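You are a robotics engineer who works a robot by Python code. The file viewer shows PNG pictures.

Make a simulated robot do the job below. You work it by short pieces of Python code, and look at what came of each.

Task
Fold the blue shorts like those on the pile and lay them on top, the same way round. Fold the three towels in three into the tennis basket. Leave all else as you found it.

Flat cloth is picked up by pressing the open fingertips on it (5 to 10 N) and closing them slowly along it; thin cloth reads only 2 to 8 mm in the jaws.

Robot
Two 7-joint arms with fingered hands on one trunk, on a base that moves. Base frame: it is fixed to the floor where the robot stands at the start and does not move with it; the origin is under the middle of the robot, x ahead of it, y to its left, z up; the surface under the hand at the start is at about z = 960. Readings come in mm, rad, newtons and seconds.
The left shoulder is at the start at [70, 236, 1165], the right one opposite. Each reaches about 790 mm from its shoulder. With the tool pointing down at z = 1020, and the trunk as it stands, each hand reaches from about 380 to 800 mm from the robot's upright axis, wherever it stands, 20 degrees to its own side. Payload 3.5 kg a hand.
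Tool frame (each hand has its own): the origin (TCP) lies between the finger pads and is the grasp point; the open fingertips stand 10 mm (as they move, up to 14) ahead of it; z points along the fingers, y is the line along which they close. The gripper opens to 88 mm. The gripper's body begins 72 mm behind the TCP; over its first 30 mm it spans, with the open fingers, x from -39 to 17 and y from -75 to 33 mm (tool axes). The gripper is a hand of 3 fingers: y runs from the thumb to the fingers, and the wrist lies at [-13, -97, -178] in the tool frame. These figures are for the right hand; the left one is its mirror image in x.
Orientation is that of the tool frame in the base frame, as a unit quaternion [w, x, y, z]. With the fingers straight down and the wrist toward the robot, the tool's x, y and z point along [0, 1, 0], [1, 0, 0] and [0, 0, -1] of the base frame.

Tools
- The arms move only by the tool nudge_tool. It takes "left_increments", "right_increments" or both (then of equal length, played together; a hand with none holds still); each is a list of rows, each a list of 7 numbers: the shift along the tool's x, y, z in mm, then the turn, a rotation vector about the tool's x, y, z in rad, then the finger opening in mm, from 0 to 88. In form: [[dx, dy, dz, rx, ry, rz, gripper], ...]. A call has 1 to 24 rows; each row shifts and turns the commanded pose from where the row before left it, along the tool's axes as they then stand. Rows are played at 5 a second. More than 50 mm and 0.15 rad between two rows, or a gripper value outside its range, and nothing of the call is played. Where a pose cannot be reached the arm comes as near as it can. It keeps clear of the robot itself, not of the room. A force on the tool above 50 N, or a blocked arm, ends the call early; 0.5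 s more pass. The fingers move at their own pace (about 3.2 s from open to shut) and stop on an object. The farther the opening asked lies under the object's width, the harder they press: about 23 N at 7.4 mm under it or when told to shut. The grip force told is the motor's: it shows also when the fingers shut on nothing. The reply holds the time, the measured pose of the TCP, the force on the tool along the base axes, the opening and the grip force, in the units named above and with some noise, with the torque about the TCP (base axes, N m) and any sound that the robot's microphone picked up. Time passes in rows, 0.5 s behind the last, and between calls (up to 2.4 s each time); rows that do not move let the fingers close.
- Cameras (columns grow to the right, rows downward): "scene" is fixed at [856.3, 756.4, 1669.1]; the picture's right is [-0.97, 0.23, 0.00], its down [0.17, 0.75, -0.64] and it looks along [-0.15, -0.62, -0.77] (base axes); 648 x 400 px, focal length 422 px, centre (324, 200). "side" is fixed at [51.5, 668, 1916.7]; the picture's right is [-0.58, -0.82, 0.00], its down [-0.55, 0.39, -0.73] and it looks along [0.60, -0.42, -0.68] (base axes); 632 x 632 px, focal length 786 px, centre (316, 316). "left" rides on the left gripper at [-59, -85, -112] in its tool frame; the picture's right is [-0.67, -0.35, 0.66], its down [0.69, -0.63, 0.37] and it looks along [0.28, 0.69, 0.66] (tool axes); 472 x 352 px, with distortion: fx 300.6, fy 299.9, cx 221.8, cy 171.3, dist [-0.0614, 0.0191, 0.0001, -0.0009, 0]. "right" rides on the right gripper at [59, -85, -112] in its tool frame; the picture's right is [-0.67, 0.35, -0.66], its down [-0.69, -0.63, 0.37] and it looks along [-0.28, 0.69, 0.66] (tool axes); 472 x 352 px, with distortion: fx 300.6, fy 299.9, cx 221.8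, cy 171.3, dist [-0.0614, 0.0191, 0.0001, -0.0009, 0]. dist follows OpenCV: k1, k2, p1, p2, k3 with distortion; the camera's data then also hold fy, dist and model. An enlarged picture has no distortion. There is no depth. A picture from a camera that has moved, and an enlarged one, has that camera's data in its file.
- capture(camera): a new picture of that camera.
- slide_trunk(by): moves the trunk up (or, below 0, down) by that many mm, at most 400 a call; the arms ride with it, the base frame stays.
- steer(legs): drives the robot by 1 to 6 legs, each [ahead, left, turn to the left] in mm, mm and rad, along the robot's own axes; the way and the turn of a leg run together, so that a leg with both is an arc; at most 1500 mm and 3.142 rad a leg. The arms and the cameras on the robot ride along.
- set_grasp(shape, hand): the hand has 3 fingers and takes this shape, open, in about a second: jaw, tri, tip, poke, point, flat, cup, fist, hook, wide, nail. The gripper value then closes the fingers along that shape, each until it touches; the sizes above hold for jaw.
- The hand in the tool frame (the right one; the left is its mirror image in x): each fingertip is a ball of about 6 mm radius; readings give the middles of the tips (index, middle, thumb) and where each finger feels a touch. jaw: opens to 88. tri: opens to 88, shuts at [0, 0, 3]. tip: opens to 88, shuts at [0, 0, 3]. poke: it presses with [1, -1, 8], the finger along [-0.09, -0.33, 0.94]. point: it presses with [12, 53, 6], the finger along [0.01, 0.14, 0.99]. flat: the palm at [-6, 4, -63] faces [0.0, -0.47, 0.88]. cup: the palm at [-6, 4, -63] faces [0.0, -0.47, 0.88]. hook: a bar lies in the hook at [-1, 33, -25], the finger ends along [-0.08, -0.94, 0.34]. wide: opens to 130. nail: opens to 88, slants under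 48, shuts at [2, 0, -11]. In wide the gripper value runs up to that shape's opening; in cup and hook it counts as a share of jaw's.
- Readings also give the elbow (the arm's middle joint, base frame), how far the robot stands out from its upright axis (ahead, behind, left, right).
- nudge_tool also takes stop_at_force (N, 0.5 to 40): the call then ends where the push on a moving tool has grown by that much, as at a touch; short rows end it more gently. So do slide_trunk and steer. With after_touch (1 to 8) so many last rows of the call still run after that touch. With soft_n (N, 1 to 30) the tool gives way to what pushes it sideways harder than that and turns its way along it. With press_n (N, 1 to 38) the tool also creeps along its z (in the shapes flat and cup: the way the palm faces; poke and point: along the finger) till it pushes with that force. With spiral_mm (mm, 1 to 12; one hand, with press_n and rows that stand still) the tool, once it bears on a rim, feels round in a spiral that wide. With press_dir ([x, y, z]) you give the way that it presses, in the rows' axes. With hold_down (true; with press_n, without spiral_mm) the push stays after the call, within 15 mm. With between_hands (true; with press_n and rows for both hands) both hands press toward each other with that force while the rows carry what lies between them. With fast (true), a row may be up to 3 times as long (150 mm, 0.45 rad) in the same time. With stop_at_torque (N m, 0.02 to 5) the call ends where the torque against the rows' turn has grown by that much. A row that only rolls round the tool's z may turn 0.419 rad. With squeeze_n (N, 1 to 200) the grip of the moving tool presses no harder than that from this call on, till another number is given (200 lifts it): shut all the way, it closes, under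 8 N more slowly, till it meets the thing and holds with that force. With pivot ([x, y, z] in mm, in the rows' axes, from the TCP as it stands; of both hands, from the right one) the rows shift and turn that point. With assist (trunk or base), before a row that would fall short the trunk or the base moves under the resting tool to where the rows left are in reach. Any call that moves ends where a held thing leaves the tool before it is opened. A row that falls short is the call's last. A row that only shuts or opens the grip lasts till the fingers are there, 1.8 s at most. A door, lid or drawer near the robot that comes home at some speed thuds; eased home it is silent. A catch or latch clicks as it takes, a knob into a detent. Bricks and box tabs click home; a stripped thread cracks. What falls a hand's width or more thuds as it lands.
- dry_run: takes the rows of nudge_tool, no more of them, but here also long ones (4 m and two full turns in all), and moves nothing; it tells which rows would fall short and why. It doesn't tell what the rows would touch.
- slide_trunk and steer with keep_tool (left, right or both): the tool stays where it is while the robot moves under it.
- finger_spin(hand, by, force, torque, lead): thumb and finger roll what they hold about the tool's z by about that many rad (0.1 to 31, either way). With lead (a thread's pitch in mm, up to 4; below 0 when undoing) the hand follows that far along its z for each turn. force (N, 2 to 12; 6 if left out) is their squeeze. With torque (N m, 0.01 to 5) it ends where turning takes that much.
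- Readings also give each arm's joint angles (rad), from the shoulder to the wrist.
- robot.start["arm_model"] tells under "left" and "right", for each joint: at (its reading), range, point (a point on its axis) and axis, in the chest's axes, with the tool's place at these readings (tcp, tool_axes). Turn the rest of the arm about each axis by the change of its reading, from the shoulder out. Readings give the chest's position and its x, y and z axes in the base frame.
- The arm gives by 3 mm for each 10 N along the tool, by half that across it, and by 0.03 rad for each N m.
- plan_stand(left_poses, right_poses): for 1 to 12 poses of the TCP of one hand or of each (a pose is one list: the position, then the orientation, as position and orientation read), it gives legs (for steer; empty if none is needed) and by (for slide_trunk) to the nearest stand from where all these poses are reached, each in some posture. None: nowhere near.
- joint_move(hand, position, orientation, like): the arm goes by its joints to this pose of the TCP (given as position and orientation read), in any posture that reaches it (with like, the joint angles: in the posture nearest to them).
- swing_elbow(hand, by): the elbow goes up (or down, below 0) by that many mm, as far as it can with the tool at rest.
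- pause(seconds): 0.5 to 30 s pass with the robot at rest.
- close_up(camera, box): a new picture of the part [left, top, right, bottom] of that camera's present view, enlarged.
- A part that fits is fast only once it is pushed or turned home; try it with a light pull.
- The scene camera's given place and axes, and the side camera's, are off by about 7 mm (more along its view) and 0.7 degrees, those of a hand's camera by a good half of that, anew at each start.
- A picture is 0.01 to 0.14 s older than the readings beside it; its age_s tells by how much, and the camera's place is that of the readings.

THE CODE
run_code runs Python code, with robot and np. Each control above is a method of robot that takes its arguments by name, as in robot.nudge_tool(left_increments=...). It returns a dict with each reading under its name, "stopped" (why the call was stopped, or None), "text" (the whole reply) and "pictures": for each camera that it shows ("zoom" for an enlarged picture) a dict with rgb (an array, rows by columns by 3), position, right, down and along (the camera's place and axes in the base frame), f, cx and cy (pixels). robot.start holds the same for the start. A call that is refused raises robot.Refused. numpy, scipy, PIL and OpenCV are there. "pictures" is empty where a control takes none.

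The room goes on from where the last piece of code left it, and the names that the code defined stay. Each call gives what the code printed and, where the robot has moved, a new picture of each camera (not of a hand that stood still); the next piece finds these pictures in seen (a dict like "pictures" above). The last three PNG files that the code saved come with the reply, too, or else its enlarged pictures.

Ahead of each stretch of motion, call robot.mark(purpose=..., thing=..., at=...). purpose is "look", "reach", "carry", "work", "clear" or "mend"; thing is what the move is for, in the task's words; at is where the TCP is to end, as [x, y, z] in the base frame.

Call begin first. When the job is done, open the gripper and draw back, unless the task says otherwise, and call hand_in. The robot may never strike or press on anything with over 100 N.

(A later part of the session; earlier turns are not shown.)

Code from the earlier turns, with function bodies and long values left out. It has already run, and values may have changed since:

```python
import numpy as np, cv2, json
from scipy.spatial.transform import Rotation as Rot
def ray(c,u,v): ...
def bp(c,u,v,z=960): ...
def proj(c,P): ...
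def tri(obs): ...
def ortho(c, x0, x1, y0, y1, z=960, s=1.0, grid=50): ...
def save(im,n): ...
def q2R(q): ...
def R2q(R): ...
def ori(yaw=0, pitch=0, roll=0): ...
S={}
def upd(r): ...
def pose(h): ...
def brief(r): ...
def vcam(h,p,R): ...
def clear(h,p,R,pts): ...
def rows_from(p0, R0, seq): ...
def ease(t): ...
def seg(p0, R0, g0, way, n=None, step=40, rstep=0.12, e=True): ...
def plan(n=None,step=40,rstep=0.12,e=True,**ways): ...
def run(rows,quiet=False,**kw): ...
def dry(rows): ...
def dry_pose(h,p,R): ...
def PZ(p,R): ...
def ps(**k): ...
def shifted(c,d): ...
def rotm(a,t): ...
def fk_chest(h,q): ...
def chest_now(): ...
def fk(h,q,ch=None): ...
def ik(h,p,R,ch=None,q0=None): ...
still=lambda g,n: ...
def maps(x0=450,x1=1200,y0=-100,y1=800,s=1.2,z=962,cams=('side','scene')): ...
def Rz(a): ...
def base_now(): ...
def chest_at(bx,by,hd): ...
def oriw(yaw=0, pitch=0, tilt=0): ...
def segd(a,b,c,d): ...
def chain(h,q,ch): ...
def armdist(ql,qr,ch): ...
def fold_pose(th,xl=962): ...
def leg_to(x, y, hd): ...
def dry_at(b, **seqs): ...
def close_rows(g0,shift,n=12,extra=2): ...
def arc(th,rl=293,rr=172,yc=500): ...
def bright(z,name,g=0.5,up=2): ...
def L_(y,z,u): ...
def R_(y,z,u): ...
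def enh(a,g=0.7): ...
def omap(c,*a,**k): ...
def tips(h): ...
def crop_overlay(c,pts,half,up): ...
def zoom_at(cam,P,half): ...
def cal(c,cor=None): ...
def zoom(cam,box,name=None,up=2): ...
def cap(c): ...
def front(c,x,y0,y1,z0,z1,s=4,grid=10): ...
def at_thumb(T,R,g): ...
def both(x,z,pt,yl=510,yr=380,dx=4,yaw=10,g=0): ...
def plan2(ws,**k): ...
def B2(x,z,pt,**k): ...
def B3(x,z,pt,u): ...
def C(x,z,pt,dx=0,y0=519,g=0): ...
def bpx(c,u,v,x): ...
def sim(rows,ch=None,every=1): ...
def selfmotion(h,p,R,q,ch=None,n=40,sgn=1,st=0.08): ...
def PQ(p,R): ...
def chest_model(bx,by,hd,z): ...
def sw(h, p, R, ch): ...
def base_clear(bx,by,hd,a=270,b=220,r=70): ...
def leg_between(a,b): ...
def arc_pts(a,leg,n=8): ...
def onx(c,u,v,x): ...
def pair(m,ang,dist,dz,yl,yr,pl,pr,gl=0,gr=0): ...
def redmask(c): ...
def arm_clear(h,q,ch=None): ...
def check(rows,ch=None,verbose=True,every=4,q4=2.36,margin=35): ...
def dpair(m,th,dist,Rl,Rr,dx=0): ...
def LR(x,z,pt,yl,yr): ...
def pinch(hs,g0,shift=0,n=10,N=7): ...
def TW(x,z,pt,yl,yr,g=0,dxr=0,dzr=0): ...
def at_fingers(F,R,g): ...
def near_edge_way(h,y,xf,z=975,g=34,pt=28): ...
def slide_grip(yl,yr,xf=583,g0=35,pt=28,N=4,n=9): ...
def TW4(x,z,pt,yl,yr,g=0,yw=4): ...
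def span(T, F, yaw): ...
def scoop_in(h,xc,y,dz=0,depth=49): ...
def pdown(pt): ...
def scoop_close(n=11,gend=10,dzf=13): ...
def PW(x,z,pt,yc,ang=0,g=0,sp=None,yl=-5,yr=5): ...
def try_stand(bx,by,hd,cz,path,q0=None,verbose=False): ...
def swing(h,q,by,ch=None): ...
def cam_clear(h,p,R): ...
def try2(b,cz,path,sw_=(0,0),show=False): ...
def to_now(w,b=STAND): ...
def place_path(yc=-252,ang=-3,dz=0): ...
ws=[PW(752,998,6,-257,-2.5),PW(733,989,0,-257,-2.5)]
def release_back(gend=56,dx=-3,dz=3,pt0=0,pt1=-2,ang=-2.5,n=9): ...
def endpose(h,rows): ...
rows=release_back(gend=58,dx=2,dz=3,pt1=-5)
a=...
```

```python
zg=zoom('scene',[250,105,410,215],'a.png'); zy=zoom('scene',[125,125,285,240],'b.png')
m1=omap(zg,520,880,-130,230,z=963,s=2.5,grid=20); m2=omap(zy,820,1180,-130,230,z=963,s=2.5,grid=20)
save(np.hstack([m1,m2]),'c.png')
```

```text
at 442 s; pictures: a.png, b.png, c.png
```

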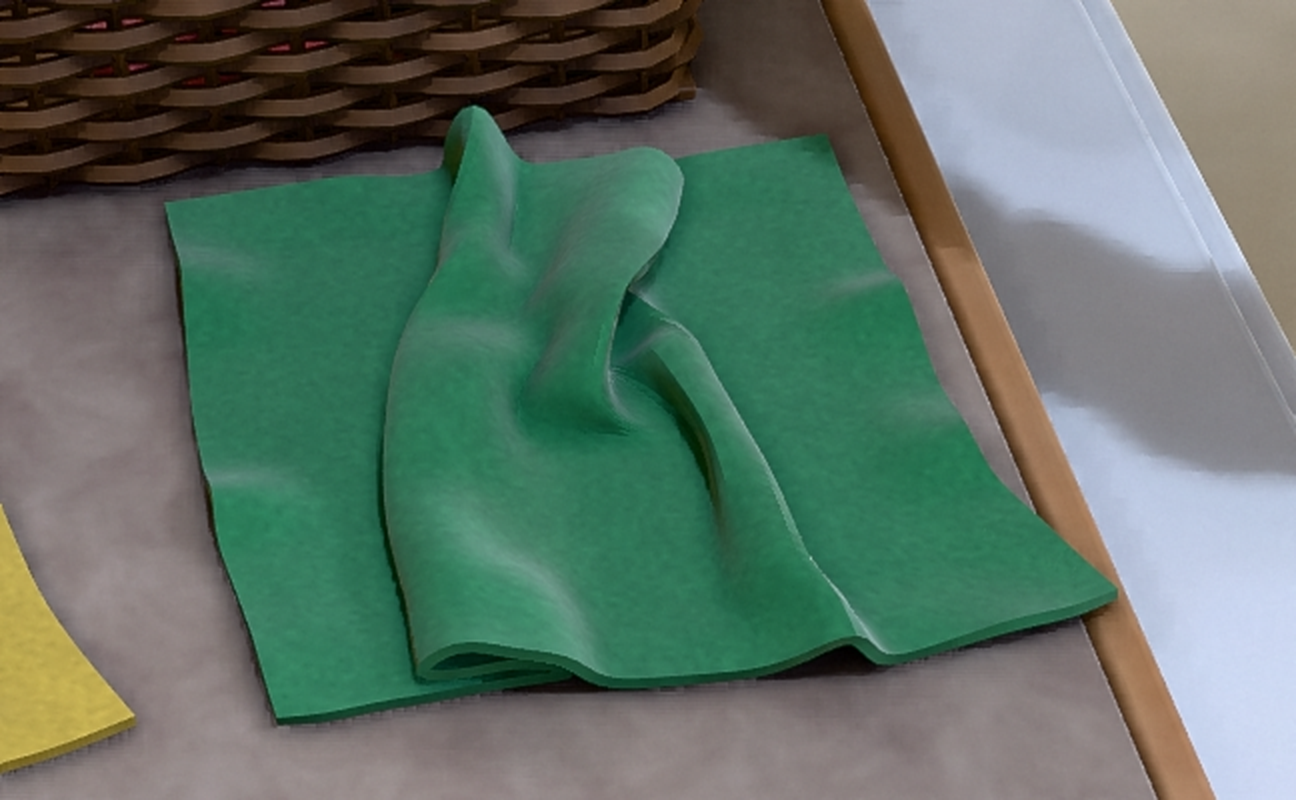

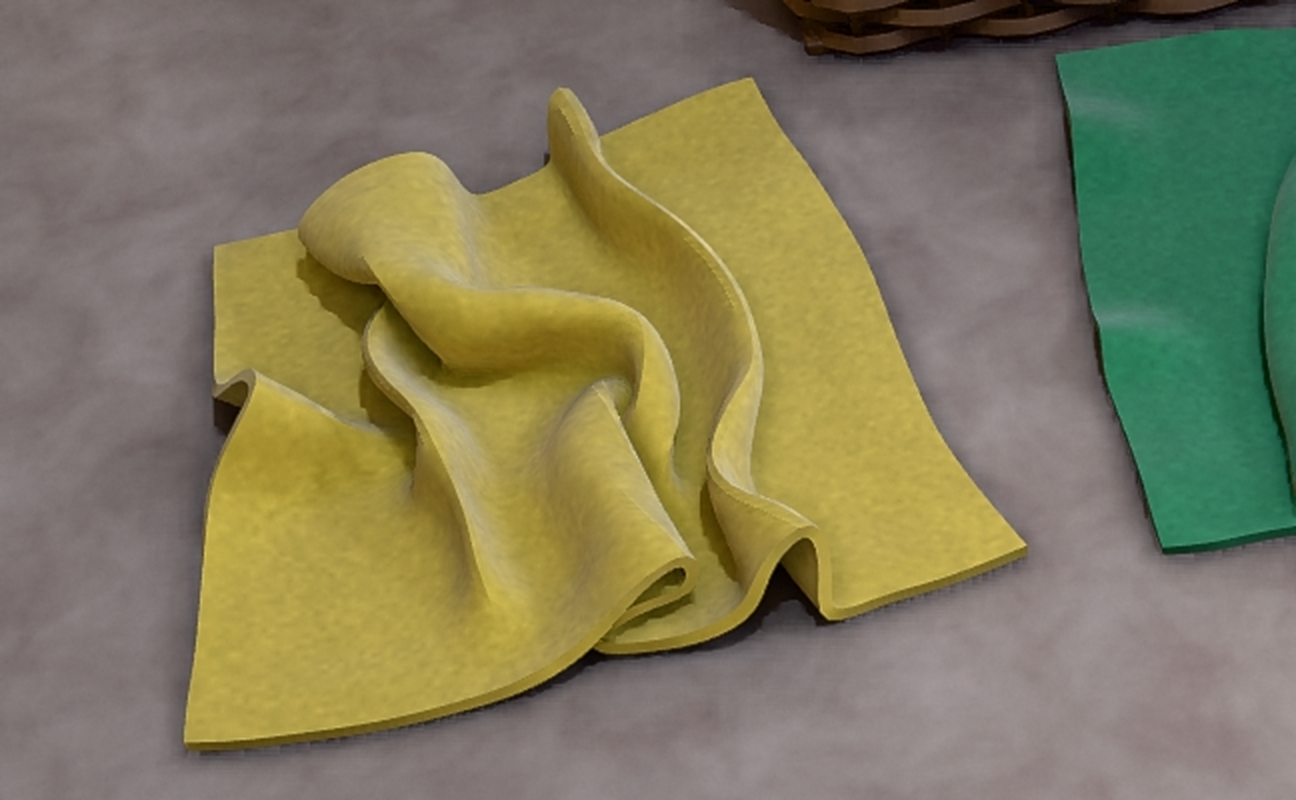

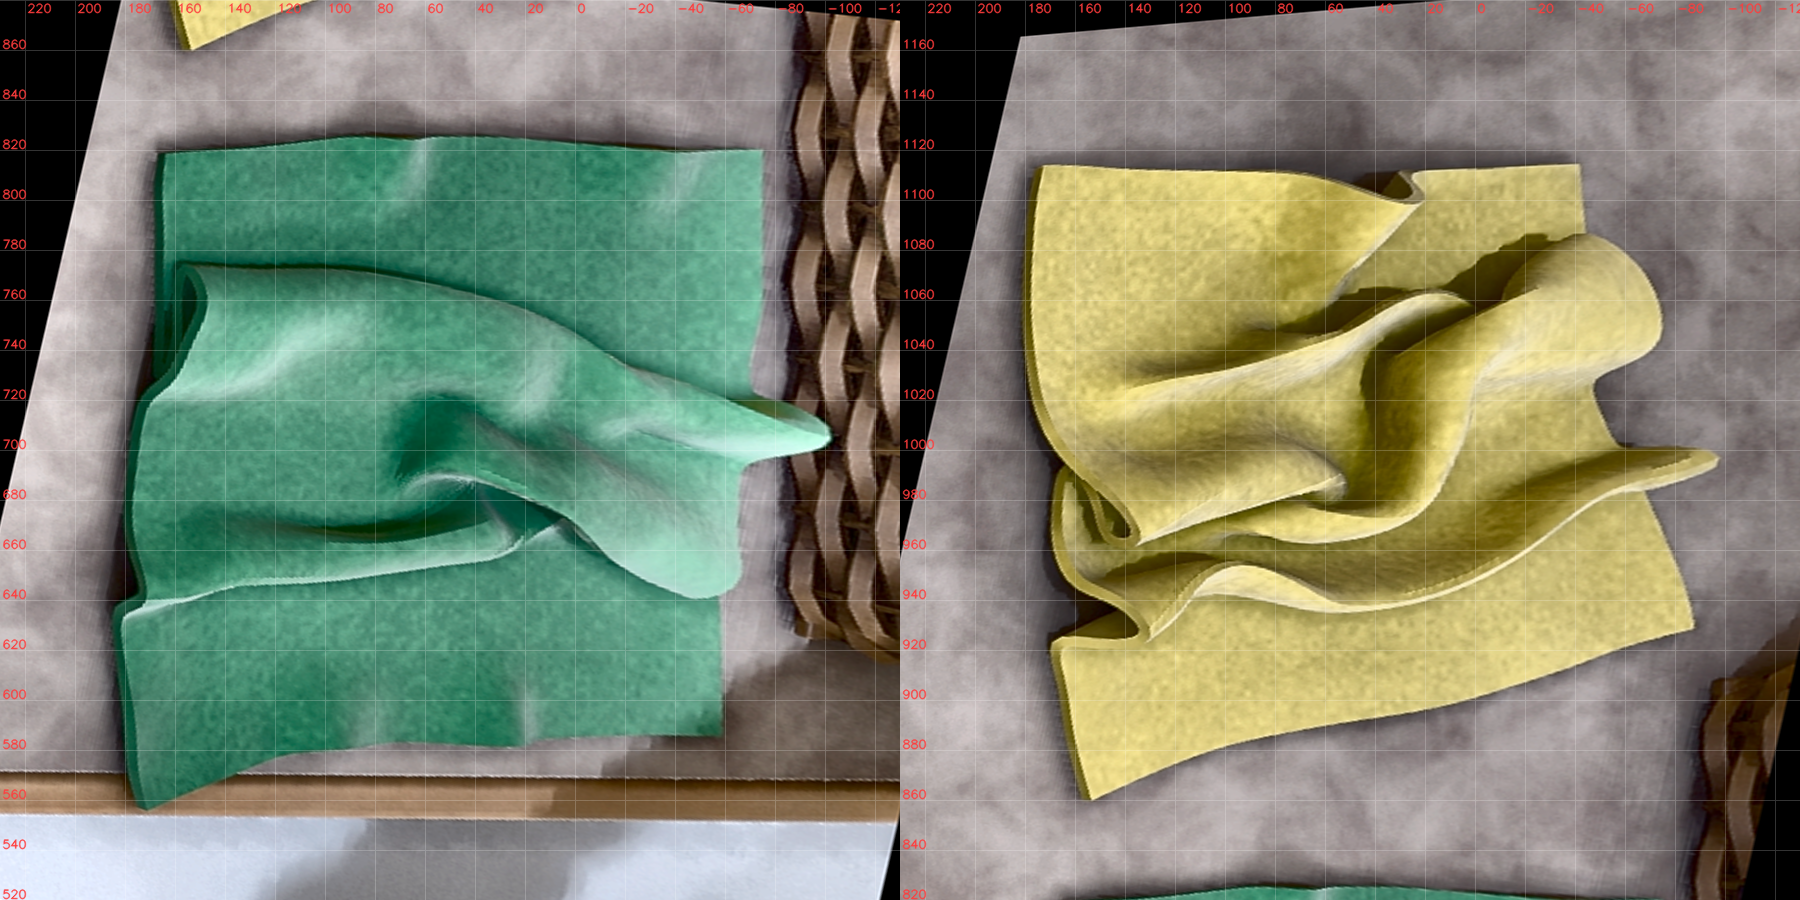

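```python
ws=[PW(714,1025,-3,-257,-2.5,g=58),PW(742,1085,12,-250,-2.5,g=58),PW(770,1125,26,-235,-3,g=58)]
rows=plan2(ws,step=24)
G1=(104,100,0)
if check(rows,margin=5):
    robot.mark(purpose='clear',thing='red towel',at=[770,-235,1125])
    run(rows,quiet=True)
    bn,t=base_now(); leg=leg_to(*G1); print(leg,[base_clear(*p)[0] for p in arc_pts((bn[0],bn[1],t),leg,4)])
    robot.mark(purpose='reach',thing='green towel',at=[585,57,965])
    r=robot.steer(legs=[leg]); brief(r)
    a=zoom('scene',[200,0,360,120],'a.png'); b=zoom('side',[375,160,632,380],'b.png')
```

```text
left clear 26 b_near q4 1.13 err 0.0 elbow end [ 481.  136. 1176.] min z 1172 q [ 1.26  0.22 -0.72  1.13  0.48 -1.51  1.48]
right clear 22 b_near q4 1.13 err 0.0 elbow end [ 332. -348. 1139.] min z 1139 q [ 1.05  0.37 -0.2   1.13  0.81 -1.1   0.35]
rows 8 ok True
[-11.314934050916676, 84.88705982761913, 0.258] [24, 29, 36, 45, 56]
t 446.7 stopped: None
  left [793.5, 115.2, 1125.1] y [0.89 0.1  0.44] z [ 0.43  0.05 -0.9 ] F [1.3, 0.8, 0.1] w 58.2 gf 0.1 elbow [437.0, 315.0, 1177.0]
  right [828.8, -57.1, 1126.2] y [0.86 0.26 0.44] z [ 0.42  0.12 -0.9 ] F [-0.1, -1.2, 1.9] w 58.2 gf 0.2 elbow [415.0, -192.0, 1139.0]
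  base [104.8, 97.0, -0.007] chest [92.7, 99.2, 1256.6] trunk [-332.0, 123.0]
   stops so far : 3
at 447 s; pictures: scene, right, left, side, a.png, b.png
```

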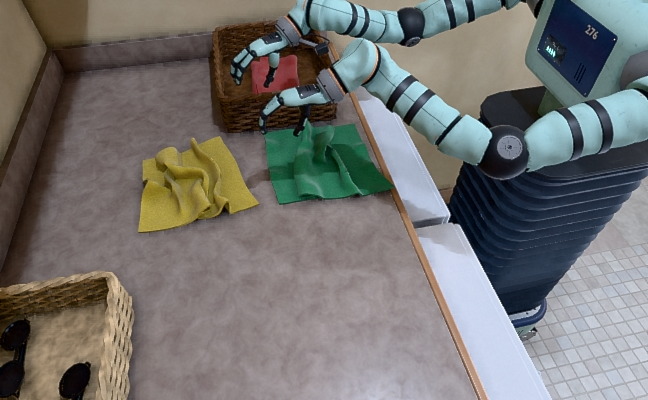

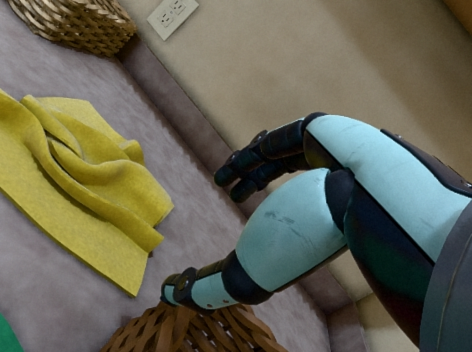

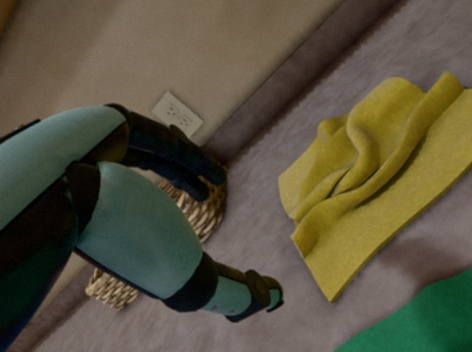

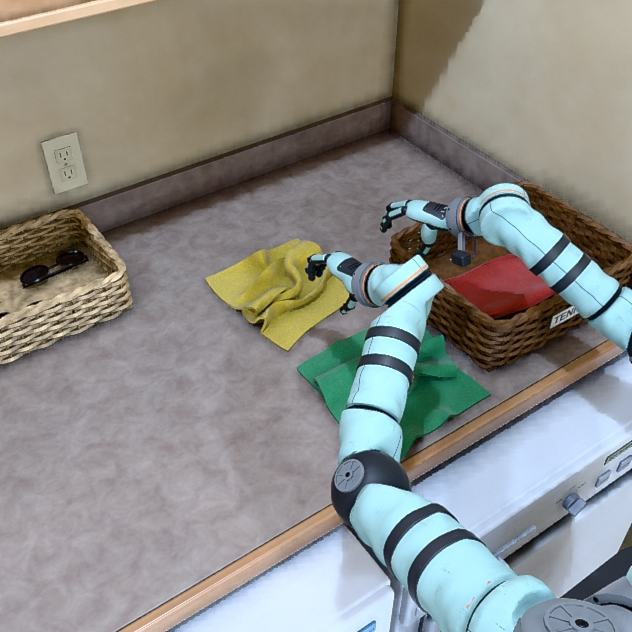

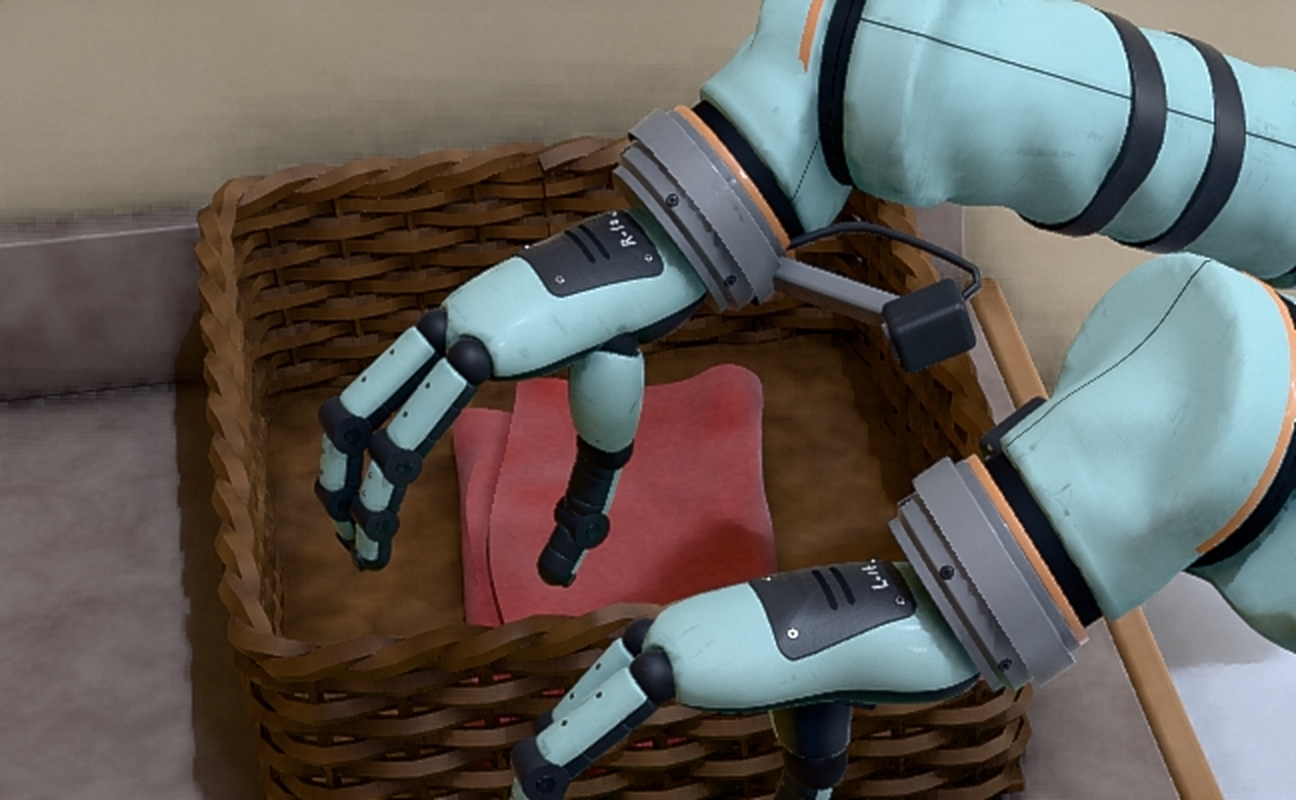

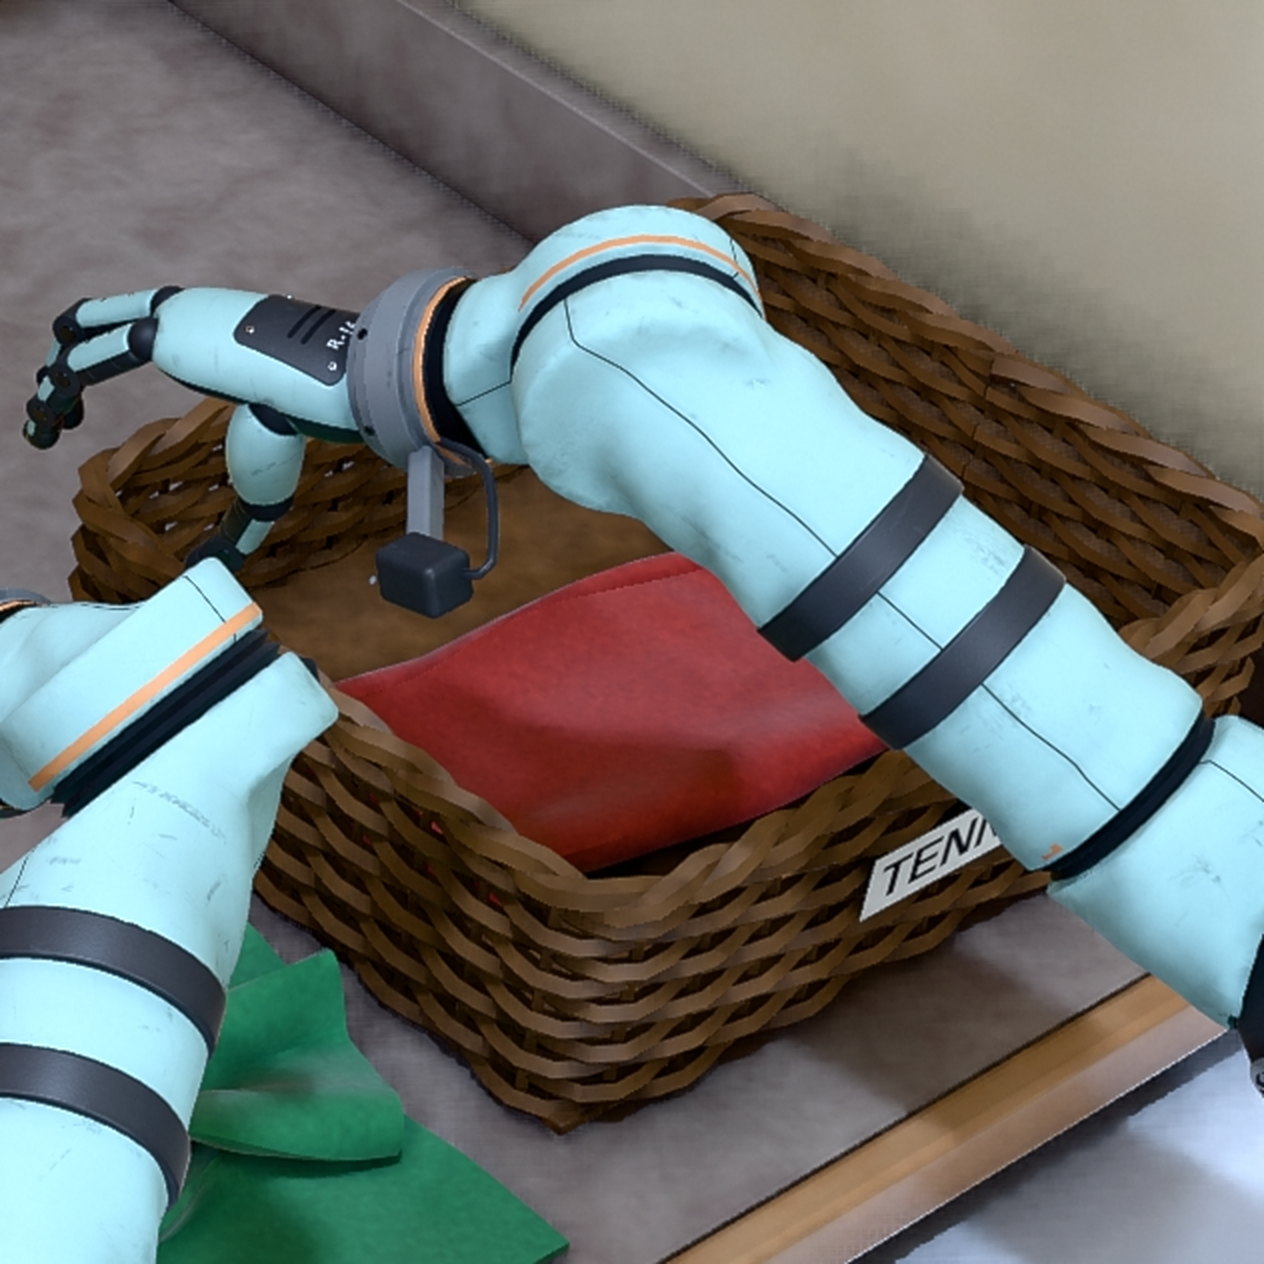

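```python
def rim_way(h,xf,y,rim=551,dz=0,xe=None,yaw=None):
    # fingers on the cloth at xf, thumb outside and below the rim
    zf=(968.3 if h=='left' else 969)+dz; yw=(-4 if h=='left' else 4) if yaw is None else yaw
    xe=rim+2.5 if xe is None else xe
    dx=xf-np.interp(xf,[xe,xe+17,900],[xe-13.8,rim-16,rim-16])
    return span((xf-dx,zf-min(23,dx*np.tan(np.radians(30)))),(xf,y,zf),yw)
L=[([700,135,1105],ori(0,22),56),rim_way('left',597,151,dz=60),rim_way('left',597,151,dz=0.5)]
Rr=[([705,-35,1115],ori(8,22),66),rim_way('right',618,-33,dz=66),rim_way('right',618,-33,dz=0.5)]
print(L[-1][0],L[-1][2],Rr[-1][0],Rr[-1][2])
rows=plan(left=L,right=Rr,step=26)
ok=check(rows,margin=20)
```

```text
[564.96824642 153.23987841 960.08801024] 54.27062874083717 [575.70801759 -35.9573435  960.8649707 ] 74.32314608462731
left clear 57 counter q4 2.16 err 0.0 elbow end [ 312.  438. 1030.] min z 1030 q [ 0.58  0.48 -0.92  2.05  0.38 -1.75  1.65]
right clear 53 counter q4 2.20 err 0.0 elbow end [ 228. -211.  977.] min z 977 q [ 0.27  0.29 -0.42  2.09  0.42 -1.61  1.  ]
rows 17 ok True
at 447 s; pictures: scene, side
```

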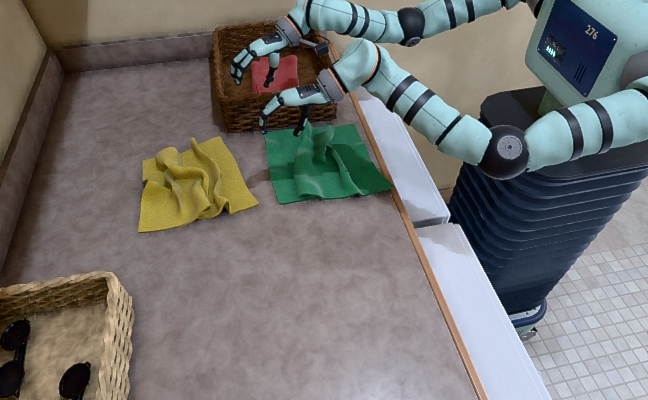

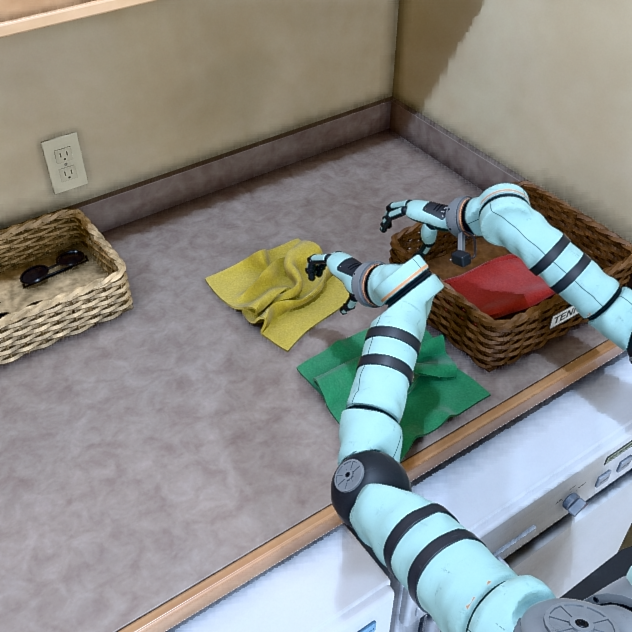

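```python
def simseq(parts,ch=None,sw_=(0,0),q0=None):
    ch=ch or chest_now(); qq={}
    for i,h in enumerate(('left','right')):
        q=np.array(S[h+'_joint angles']) if q0 is None else q0[h].copy()
        if sw_[i]: q=swing(h,q,sw_[i],ch)
        for name,ws in parts:
            p,R,_=fk(h,q,ch); cl=(1e9,''); m4=0; em=0; sm=0; zmin=1e9; ymin=1e9
            for p,R,g in seg(p,R,0,[w[i] for w in ws],step=45,e=False):
                q,e=ik(h,p,R,ch,q); cl=min(cl,arm_clear(h,q,ch)); m4=max(m4,q[3]); em=max(em,e); sm=max(sm,sw(h,p,R,ch)); el=fk(h,q,ch)[2][3]; zmin=min(zmin,el[2]); ymin=min(ymin,el[1])
            print(f"{h:5s} {name:8s} clear {cl[0]:.0f} {cl[1]:8s} q4 {m4:.2f} err {em:.0f} sw {sm:.0f} elbow {el.round()} zmin {zmin:.0f} ymin {ymin:.0f}")
        qq[h]=q
    return qq
def routine(yc,sp=186):
    yl,yr=yc+sp/2,yc-sp/2
    return [('hang',[TW(560,1050,24,yl-30,yr-30),TW(600,1250,12,yl-10,yr-10),TW(570,1395,5,yl,yr)]),
     ('lay',[TW(535,1370,4,yl,yr),TW(520,1305,2,yl,yr),TW(575,1296,6,yl,yr),TW(690,1190,12,yl,yr),TW(806,1074,20,yl,yr),TW(858,1074,27,yl,yr)]),
     ('back',[TW(815,1062,31,yl,yr),TW(770,1040,36,yl,yr),TW(738,1010,40,yl,yr),TW(722,985,40,yl,yr)]),
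     ('rim',[TW(700,985,12,yl,yr),TW(570,990,26,yl+6,yr-6),TW(545,966,30,yl+6,yr-6)]),
     ('fold',[TW4(603,1040,16,yl+6,yr-6),TW4(694,1033,0,yl+6,yr-6),TW4(742,987,-8,yl+6,yr-6)]),
     ('scoop',[PW(673,976,11,yc),PW(688,974,31,yc)])]
grab=[('in',list(zip(L,Rr))),('shut',[(rim_way('left',553.5,151),rim_way('right',553.5,-33))])]
simseq(grab+routine(125)); print(); simseq(grab+routine(125),sw_=(0,35))
```

```text
left  in       clear 52 counter  q4 2.14 err 0 sw 488 elbow [ 312.  438. 1030.] zmin 1030 ymin 343
left  shut     clear 60 counter  q4 2.11 err 0 sw 339 elbow [ 295.  448. 1022.] zmin 1022 ymin 443
left  hang     clear 96 counter  q4 2.28 err 0 sw 445 elbow [ 414.  448. 1370.] zmin 1036 ymin 429
left  lay      clear 143 counter  q4 2.04 err 0 sw 555 elbow [ 435.  371. 1174.] zmin 1149 ymin 371
left  back     clear 35 counter  q4 1.60 err 0 sw 512 elbow [ 320.  436. 1036.] zmin 1036 ymin 406
left  rim      clear 45 counter  q4 2.22 err 0 sw 447 elbow [ 222.  487. 1007.] zmin 1007 ymin 431
left  fold     clear 86 counter  q4 2.23 err 0 sw 537 elbow [ 416.  364. 1128.] zmin 1018 ymin 364
left  scoop    clear 37 counter  q4 1.75 err 0 sw 487 elbow [ 309.  435. 1027.] zmin 1027 ymin 391
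right in       clear 49 counter  q4 2.19 err 0 sw 482 elbow [ 227. -207.  976.] zmin 976 ymin -207
right shut     clear 54 counter  q4 2.21 err 0 sw 323 elbow [ 170. -233.  970.] zmin 970 ymin -233
right hang     clear 89 dryer    q4 2.26 err 43 sw 460 elbow [ 377.   56. 1333.] zmin 968 ymin -198
right lay      clear 59 b_near   q4 2.02 err 113 sw 568 elbow [ 428. -104. 1161.] zmin 1100 ymin -117
right back     clear 35 counter  q4 1.51 err 0 sw 526 elbow [ 297. -147. 1001.] zmin 1001 ymin -147
right rim      clear 45 counter  q4 2.13 err 0 sw 462 elbow [ 171. -170.  957.] zmin 957 ymin -170
right fold     clear 53 b_near   q4 2.14 err 0 sw 551 elbow [ 405.  -79. 1120.] zmin 967 ymin -125
right scoop    clear 38 counter  q4 1.66 err 0 sw 501 elbow [ 282. -135.  992.] zmin 992 ymin -135

left  in       clear 52 counter  q4 2.14 err 0 sw 488 elbow [ 312.  438. 1030.] zmin 1030 ymin 343
left  shut     clear 60 counter  q4 2.11 err 0 sw 339 elbow [ 295.  448. 1022.] zmin 1022 ymin 443
left  hang     clear 96 counter  q4 2.28 err 0 sw 445 elbow [ 414.  448. 1370.] zmin 1036 ymin 429
left  lay      clear 143 counter  q4 2.04 err 0 sw 555 elbow [ 435.  371. 1174.] zmin 1149 ymin 371
left  back     clear 35 counter  q4 1.60 err 0 sw 512 elbow [ 320.  436. 1036.] zmin 1036 ymin 406
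left  rim      clear 45 counter  q4 2.22 err 0 sw 447 elbow [ 222.  487. 1007.] zmin 1007 ymin 431
left  fold     clear 86 counter  q4 2.23 err 0 sw 537 elbow [ 416.  364. 1128.] zmin 1018 ymin 364
left  scoop    clear 37 counter  q4 1.75 err 0 sw 487 elbow [ 309.  435. 1027.] zmin 1027 ymin 391
right in       clear 49 counter  q4 2.20 err 0 sw 482 elbow [ 280. -289. 1035.] zmin 1035 ymin -289
right shut     clear 54 counter  q4 2.22 err 0 sw 323 elbow [ 235. -305. 1022.] zmin 1022 ymin -305
right hang     clear 86 dryer    q4 2.27 err 43 sw 460 elbow [ 377.   56. 1333.] zmin 1020 ymin -278
right lay      clear 59 b_near   q4 2.02 err 113 sw 568 elbow [ 428. -104. 1161.] zmin 1100 ymin -117
right back     clear 35 counter  q4 1.51 err 0 sw 526 elbow [ 297. -147. 1001.] zmin 1001 ymin -147
right rim      clear 45 counter  q4 2.13 err 0 sw 462 elbow [ 171. -170.  957.] zmin 957 ymin -170
right fold     clear 53 b_near   q4 2.14 err 0 sw 551 elbow [ 405.  -79. 1120.] zmin 967 ymin -125
right scoop    clear 38 counter  q4 1.66 err 0 sw 501 elbow [ 282. -135.  992.] zmin 992 ymin -135
at 447 s; pictures: none, as the robot has not moved
```

```python
q=simseq(grab+routine(75)[:1],sw_=(0,35)); print({h:v.round(2) for h,v in q.items()})
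print(); simseq(grab+routine(75),sw_=(0,35))
print(); simseq(grab+routine(75),sw_=(0,70))
```

```text
left  in       clear 52 counter  q4 2.14 err 0 sw 488 elbow [ 312.  438. 1030.] zmin 1030 ymin 343
left  shut     clear 60 counter  q4 2.11 err 0 sw 339 elbow [ 295.  448. 1022.] zmin 1022 ymin 443
left  hang     clear 83 dryer    q4 2.18 err 43 sw 458 elbow [ 377.  138. 1336.] zmin 1026 ymin 138
right in       clear 49 counter  q4 2.20 err 0 sw 482 elbow [ 280. -289. 1035.] zmin 1035 ymin -289
right shut     clear 54 counter  q4 2.22 err 0 sw 323 elbow [ 235. -305. 1022.] zmin 1022 ymin -305
right hang     clear 79 wall     q4 2.33 err 0 sw 447 elbow [ 410. -251. 1375.] zmin 1037 ymin -310
{'left': array([ 1.98, -0.35,  0.94,  1.4 ,  0.29, -2.81,  0.89]), 'right': array([ 1.75,  0.85, -0.62,  1.69,  2.24, -2.53,  1.97])}

left  in       clear 52 counter  q4 2.14 err 0 sw 488 elbow [ 312.  438. 1030.] zmin 1030 ymin 343
left  shut     clear 60 counter  q4 2.11 err 0 sw 339 elbow [ 295.  448. 1022.] zmin 1022 ymin 443
left  hang     clear 83 dryer    q4 2.18 err 43 sw 458 elbow [ 377.  138. 1336.] zmin 1026 ymin 138
left  lay      clear 143 counter  q4 1.81 err 82 sw 566 elbow [ 416.  187. 1267.] zmin 1267 ymin 95
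left  back     clear 26 counter  q4 1.28 err 78 sw 523 elbow [ 399.  167. 1225.] zmin 1225 ymin 149
left  rim      clear 31 counter  q4 1.91 err 151 sw 495 elbow [ 399.  165. 1229.] zmin 1229 ymin 149
left  fold     clear 60 counter  q4 1.92 err 114 sw 548 elbow [ 402.  163. 1270.] zmin 1256 ymin 135
left  scoop    clear 35 counter  q4 1.38 err 93 sw 499 elbow [ 398.  161. 1243.] zmin 1243 ymin 149
right in       clear 49 counter  q4 2.20 err 0 sw 482 elbow [ 280. -289. 1035.] zmin 1035 ymin -289
right shut     clear 54 counter  q4 2.22 err 0 sw 323 elbow [ 235. -305. 1022.] zmin 1022 ymin -305
right hang     clear 79 wall     q4 2.33 err 0 sw 447 elbow [ 410. -251. 1375.] zmin 1037 ymin -310
right lay      clear 56 b_near   q4 2.03 err 0 sw 558 elbow [ 435. -172. 1180.] zmin 1157 ymin -288
right back     clear 4 b_near   q4 1.59 err 0 sw 515 elbow [ 325. -242. 1042.] zmin 1042 ymin -242
right rim      clear 7 b_near   q4 2.21 err 0 sw 449 elbow [ 231. -294. 1014.] zmin 1014 ymin -294
right fold     clear 26 b_left   q4 2.22 err 0 sw 540 elbow [ 418. -168. 1135.] zmin 1026 ymin -276
right scoop    clear 23 b_near   q4 1.74 err 0 sw 489 elbow [ 314. -242. 1033.] zmin 1033 ymin -242

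left  in       clear 52 counter  q4 2.14 err 0 sw 488 elbow [ 312.  438. 1030.] zmin 1030 ymin 343
left  shut     clear 60 counter  q4 2.11 err 0 sw 339 elbow [ 295.  448. 1022.] zmin 1022 ymin 443
left  hang     clear 83 dryer    q4 2.18 err 43 sw 458 elbow [ 377.  138. 1336.] zmin 1026 ymin 138
left  lay      clear 143 counter  q4 1.81 err 82 sw 566 elbow [ 416.  187. 1267.] zmin 1267 ymin 95
left  back     clear 26 counter  q4 1.28 err 78 sw 523 elbow [ 399.  167. 1225.] zmin 1225 ymin 149
left  rim      clear 31 counter  q4 1.91 err 151 sw 495 elbow [ 399.  165. 1229.] zmin 1229 ymin 149
left  fold     clear 60 counter  q4 1.92 err 114 sw 548 elbow [ 402.  163. 1270.] zmin 1256 ymin 135
left  scoop    clear 35 counter  q4 1.38 err 93 sw 499 elbow [ 398.  161. 1243.] zmin 1243 ymin 149
right in       clear 49 counter  q4 2.21 err 0 sw 482 elbow [ 320. -321. 1095.] zmin 1095 ymin -324
right shut     clear 54 counter  q4 2.23 err 0 sw 323 elbow [ 283. -331. 1072.] zmin 1072 ymin -331
right hang     clear 45 wall     q4 2.34 err 0 sw 447 elbow [ 393. -266. 1398.] zmin 1097 ymin -344
right lay      clear 60 b_left   q4 2.04 err 0 sw 558 elbow [ 439. -179. 1196.] zmin 1187 ymin -300
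right back     clear 4 b_near   q4 1.59 err 0 sw 515 elbow [ 341. -259. 1066.] zmin 1066 ymin -259
right rim      clear 7 b_near   q4 2.21 err 0 sw 449 elbow [ 261. -314. 1043.] zmin 1043 ymin -314
right fold     clear 26 b_left   q4 2.23 err 0 sw 540 elbow [ 423. -183. 1152.] zmin 1062 ymin -304
right scoop    clear 23 b_near   q4 1.74 err 0 sw 489 elbow [ 330. -260. 1055.] zmin 1055 ymin -260
at 447 s; pictures: none, as the robot has not moved
```

```python
def routine(yc,sp=186):
    yl,yr=yc+sp/2,yc-sp/2
    return [('hang',[TW(548,1050,24,yl-25,yr-25),TW(552,1200,15,yl-8,yr-8),TW(530,1340,9,yl,yr)]),
     ('lay',[TW(522,1305,7,yl,yr),TW(575,1296,10,yl,yr),TW(690,1190,14,yl,yr),TW(806,1074,20,yl,yr),TW(858,1074,27,yl,yr)]),
     ('back',[TW(815,1062,31,yl,yr),TW(770,1040,35,yl,yr),TW(738,1010,37,yl,yr),TW(722,985,37,yl,yr)]),
     ('rim',[TW(700,985,12,yl,yr),TW(570,990,26,yl+6,yr-6),TW(545,966,30,yl+6,yr-6)]),
     ('fold',[TW4(603,1040,16,yl+6,yr-6),TW4(694,1033,0,yl+6,yr-6),TW4(742,987,-8,yl+6,yr-6)]),
     ('scoop',[PW(673,976,11,yc),PW(688,974,31,yc)])]
q=simseq(grab+routine(105)[:1],sw_=(0,35)); print({h:v.round(2) for h,v in q.items()})
print(); simseq(grab+routine(105),sw_=(0,35))
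print(); simseq(grab+routine(105),sw_=(0,0))
```

```text
left  in       clear 52 counter  q4 2.14 err 0 sw 488 elbow [ 312.  438. 1030.] zmin 1030 ymin 343
left  shut     clear 60 counter  q4 2.11 err 0 sw 339 elbow [ 295.  448. 1022.] zmin 1022 ymin 443
left  hang     clear 85 dryer    q4 2.32 err 0 sw 372 elbow [ 420.  456. 1335.] zmin 1030 ymin 384
right in       clear 49 counter  q4 2.20 err 0 sw 482 elbow [ 280. -289. 1035.] zmin 1035 ymin -289
right shut     clear 54 counter  q4 2.22 err 0 sw 323 elbow [ 235. -305. 1022.] zmin 1022 ymin -305
right hang     clear 82 dryer    q4 2.35 err 0 sw 377 elbow [ 423. -247. 1337.] zmin 1023 ymin -288
{'left': array([ 1.6 ,  0.83, -0.57,  2.03,  2.3 , -2.67,  2.3 ]), 'right': array([ 1.62,  0.79, -0.59,  2.  ,  2.28, -2.67,  2.32])}

left  in       clear 52 counter  q4 2.14 err 0 sw 488 elbow [ 312.  438. 1030.] zmin 1030 ymin 343
left  shut     clear 60 counter  q4 2.11 err 0 sw 339 elbow [ 295.  448. 1022.] zmin 1022 ymin 443
left  hang     clear 85 dryer    q4 2.32 err 0 sw 372 elbow [ 420.  456. 1335.] zmin 1030 ymin 384
left  lay      clear 143 counter  q4 2.11 err 0 sw 559 elbow [ 436.  353. 1172.] zmin 1139 ymin 353
left  back     clear 40 counter  q4 1.58 err 0 sw 516 elbow [ 329.  420. 1036.] zmin 1036 ymin 387
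left  rim      clear 49 counter  q4 2.19 err 0 sw 452 elbow [224. 465. 996.] zmin 996 ymin 407
left  fold     clear 85 dryer    q4 2.20 err 0 sw 541 elbow [ 416.  343. 1126.] zmin 1004 ymin 343
left  scoop    clear 37 counter  q4 1.72 err 0 sw 491 elbow [ 311.  415. 1020.] zmin 1020 ymin 367
right in       clear 49 counter  q4 2.20 err 0 sw 482 elbow [ 280. -289. 1035.] zmin 1035 ymin -289
right shut     clear 54 counter  q4 2.22 err 0 sw 323 elbow [ 235. -305. 1022.] zmin 1022 ymin -305
right hang     clear 82 dryer    q4 2.35 err 0 sw 377 elbow [ 423. -247. 1337.] zmin 1023 ymin -288
right lay      clear 58 b_near   q4 2.09 err 0 sw 564 elbow [ 437. -145. 1179.] zmin 1146 ymin -254
right back     clear 30 b_near   q4 1.55 err 0 sw 521 elbow [ 336. -217. 1041.] zmin 1041 ymin -217
right rim      clear 34 b_near   q4 2.17 err 0 sw 457 elbow [ 235. -262.  998.] zmin 998 ymin -262
right fold     clear 41 b_near   q4 2.18 err 0 sw 546 elbow [ 418. -138. 1132.] zmin 1007 ymin -236
right scoop    clear 38 counter  q4 1.70 err 0 sw 496 elbow [ 317. -213. 1024.] zmin 1024 ymin -213

left  in       clear 52 counter  q4 2.14 err 0 sw 488 elbow [ 312.  438. 1030.] zmin 1030 ymin 343
left  shut     clear 60 counter  q4 2.11 err 0 sw 339 elbow [ 295.  448. 1022.] zmin 1022 ymin 443
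left  hang     clear 85 dryer    q4 2.32 err 0 sw 372 elbow [ 420.  456. 1335.] zmin 1030 ymin 384
left  lay      clear 143 counter  q4 2.11 err 0 sw 559 elbow [ 436.  353. 1172.] zmin 1139 ymin 353
left  back     clear 40 counter  q4 1.58 err 0 sw 516 elbow [ 329.  420. 1036.] zmin 1036 ymin 387
left  rim      clear 49 counter  q4 2.19 err 0 sw 452 elbow [224. 465. 996.] zmin 996 ymin 407
left  fold     clear 85 dryer    q4 2.20 err 0 sw 541 elbow [ 416.  343. 1126.] zmin 1004 ymin 343
left  scoop    clear 37 counter  q4 1.72 err 0 sw 491 elbow [ 311.  415. 1020.] zmin 1020 ymin 367
right in       clear 49 counter  q4 2.19 err 0 sw 482 elbow [ 227. -207.  976.] zmin 976 ymin -207
right shut     clear 54 counter  q4 2.21 err 0 sw 323 elbow [ 170. -233.  970.] zmin 970 ymin -233
right hang     clear 96 dryer    q4 2.33 err 73 sw 377 elbow [ 385.   19. 1165.] zmin 968 ymin -207
right lay      clear 51 b_near   q4 2.19 err 70 sw 564 elbow [ 426. -115. 1152.] zmin 1091 ymin -124
right back     clear 33 b_near   q4 1.54 err 0 sw 521 elbow [ 295. -151.  999.] zmin 999 ymin -151
right rim      clear 34 b_near   q4 2.15 err 0 sw 457 elbow [ 157. -171.  956.] zmin 956 ymin -171
right fold     clear 43 b_near   q4 2.17 err 0 sw 546 elbow [ 402.  -87. 1113.] zmin 964 ymin -128
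right scoop    clear 38 counter  q4 1.69 err 0 sw 496 elbow [ 274. -139.  988.] zmin 988 ymin -139
at 447 s; pictures: none, as the robot has not moved
```

```python
robot.mark(purpose='reach',thing='green towel',at=[570,58,960])
r=robot.swing_elbow(hand='right',by=40); upd(r); print(S['right_elbow'])
rows=plan(left=L,right=Rr,step=26)
if check(rows,margin=20):
    run(rows)
    print(tips('left').round(1).tolist(),tips('right').round(1).tolist(),S['left_touch'],S['right_touch'])
    c=cap('right'); d=cap('left'); save(cv2.resize(np.hstack([enh(d['rgb']),enh(c['rgb'])]),None,fx=1.7,fy=1.7,interpolation=cv2.INTER_CUBIC),'c.png'); a=zoom('scene',[260,95,440,215],'a.png')
```

```text
[419.0, -236.0, 1177.0]
left clear 56 counter q4 2.16 err 0.0 elbow end [ 311.  438. 1029.] min z 1029 q [ 0.58  0.48 -0.92  2.06  0.38 -1.74  1.65]
right clear 54 counter q4 2.22 err 0.0 elbow end [ 287. -297. 1043.] min z 1043 q [ 0.5   0.65 -0.74  2.11  0.55 -1.62  1.48]
rows 17 ok True
t 452.3 stopped: None
  left [565.0, 153.4, 960.4] y [ 0.93 -0.07  0.35] z [ 0.35 -0.02 -0.94] F [0.3, 1.2, 3.6] w 55.7 gf 0.1 elbow [311.0, 438.0, 1030.0]
  right [574.3, -36.0, 961.7] y [0.96 0.07 0.27] z [ 0.26  0.02 -0.96] F [-0.5, -0.1, 4.9] w 74.5 gf 0.1 elbow [285.0, -296.0, 1044.0]
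  base [104.8, 96.8, -0.007] chest [90.2, 98.1, 1256.6] trunk [-332.0, 123.0]
   left joints allow a turn about the tool's z of : [1.396, -0.873]
   right joints allow a turn about the tool's z of : [1.222, -5.411]
   stops so far : 3
[[596.8, 145.8, 969.5], [597.0, 160.1, 969.4], [534.5, 156.3, 945.6]] [[615.8, -28.6, 970.3], [617.3, -42.1, 969.9], [532.4, -39.6, 947.0]] [None, None, [-3.8, -36.9, 9.3]] [None, None, [2.8, -37.2, 9.1]]
at 452 s; pictures: scene, right, left, side, c.png, a.png
```

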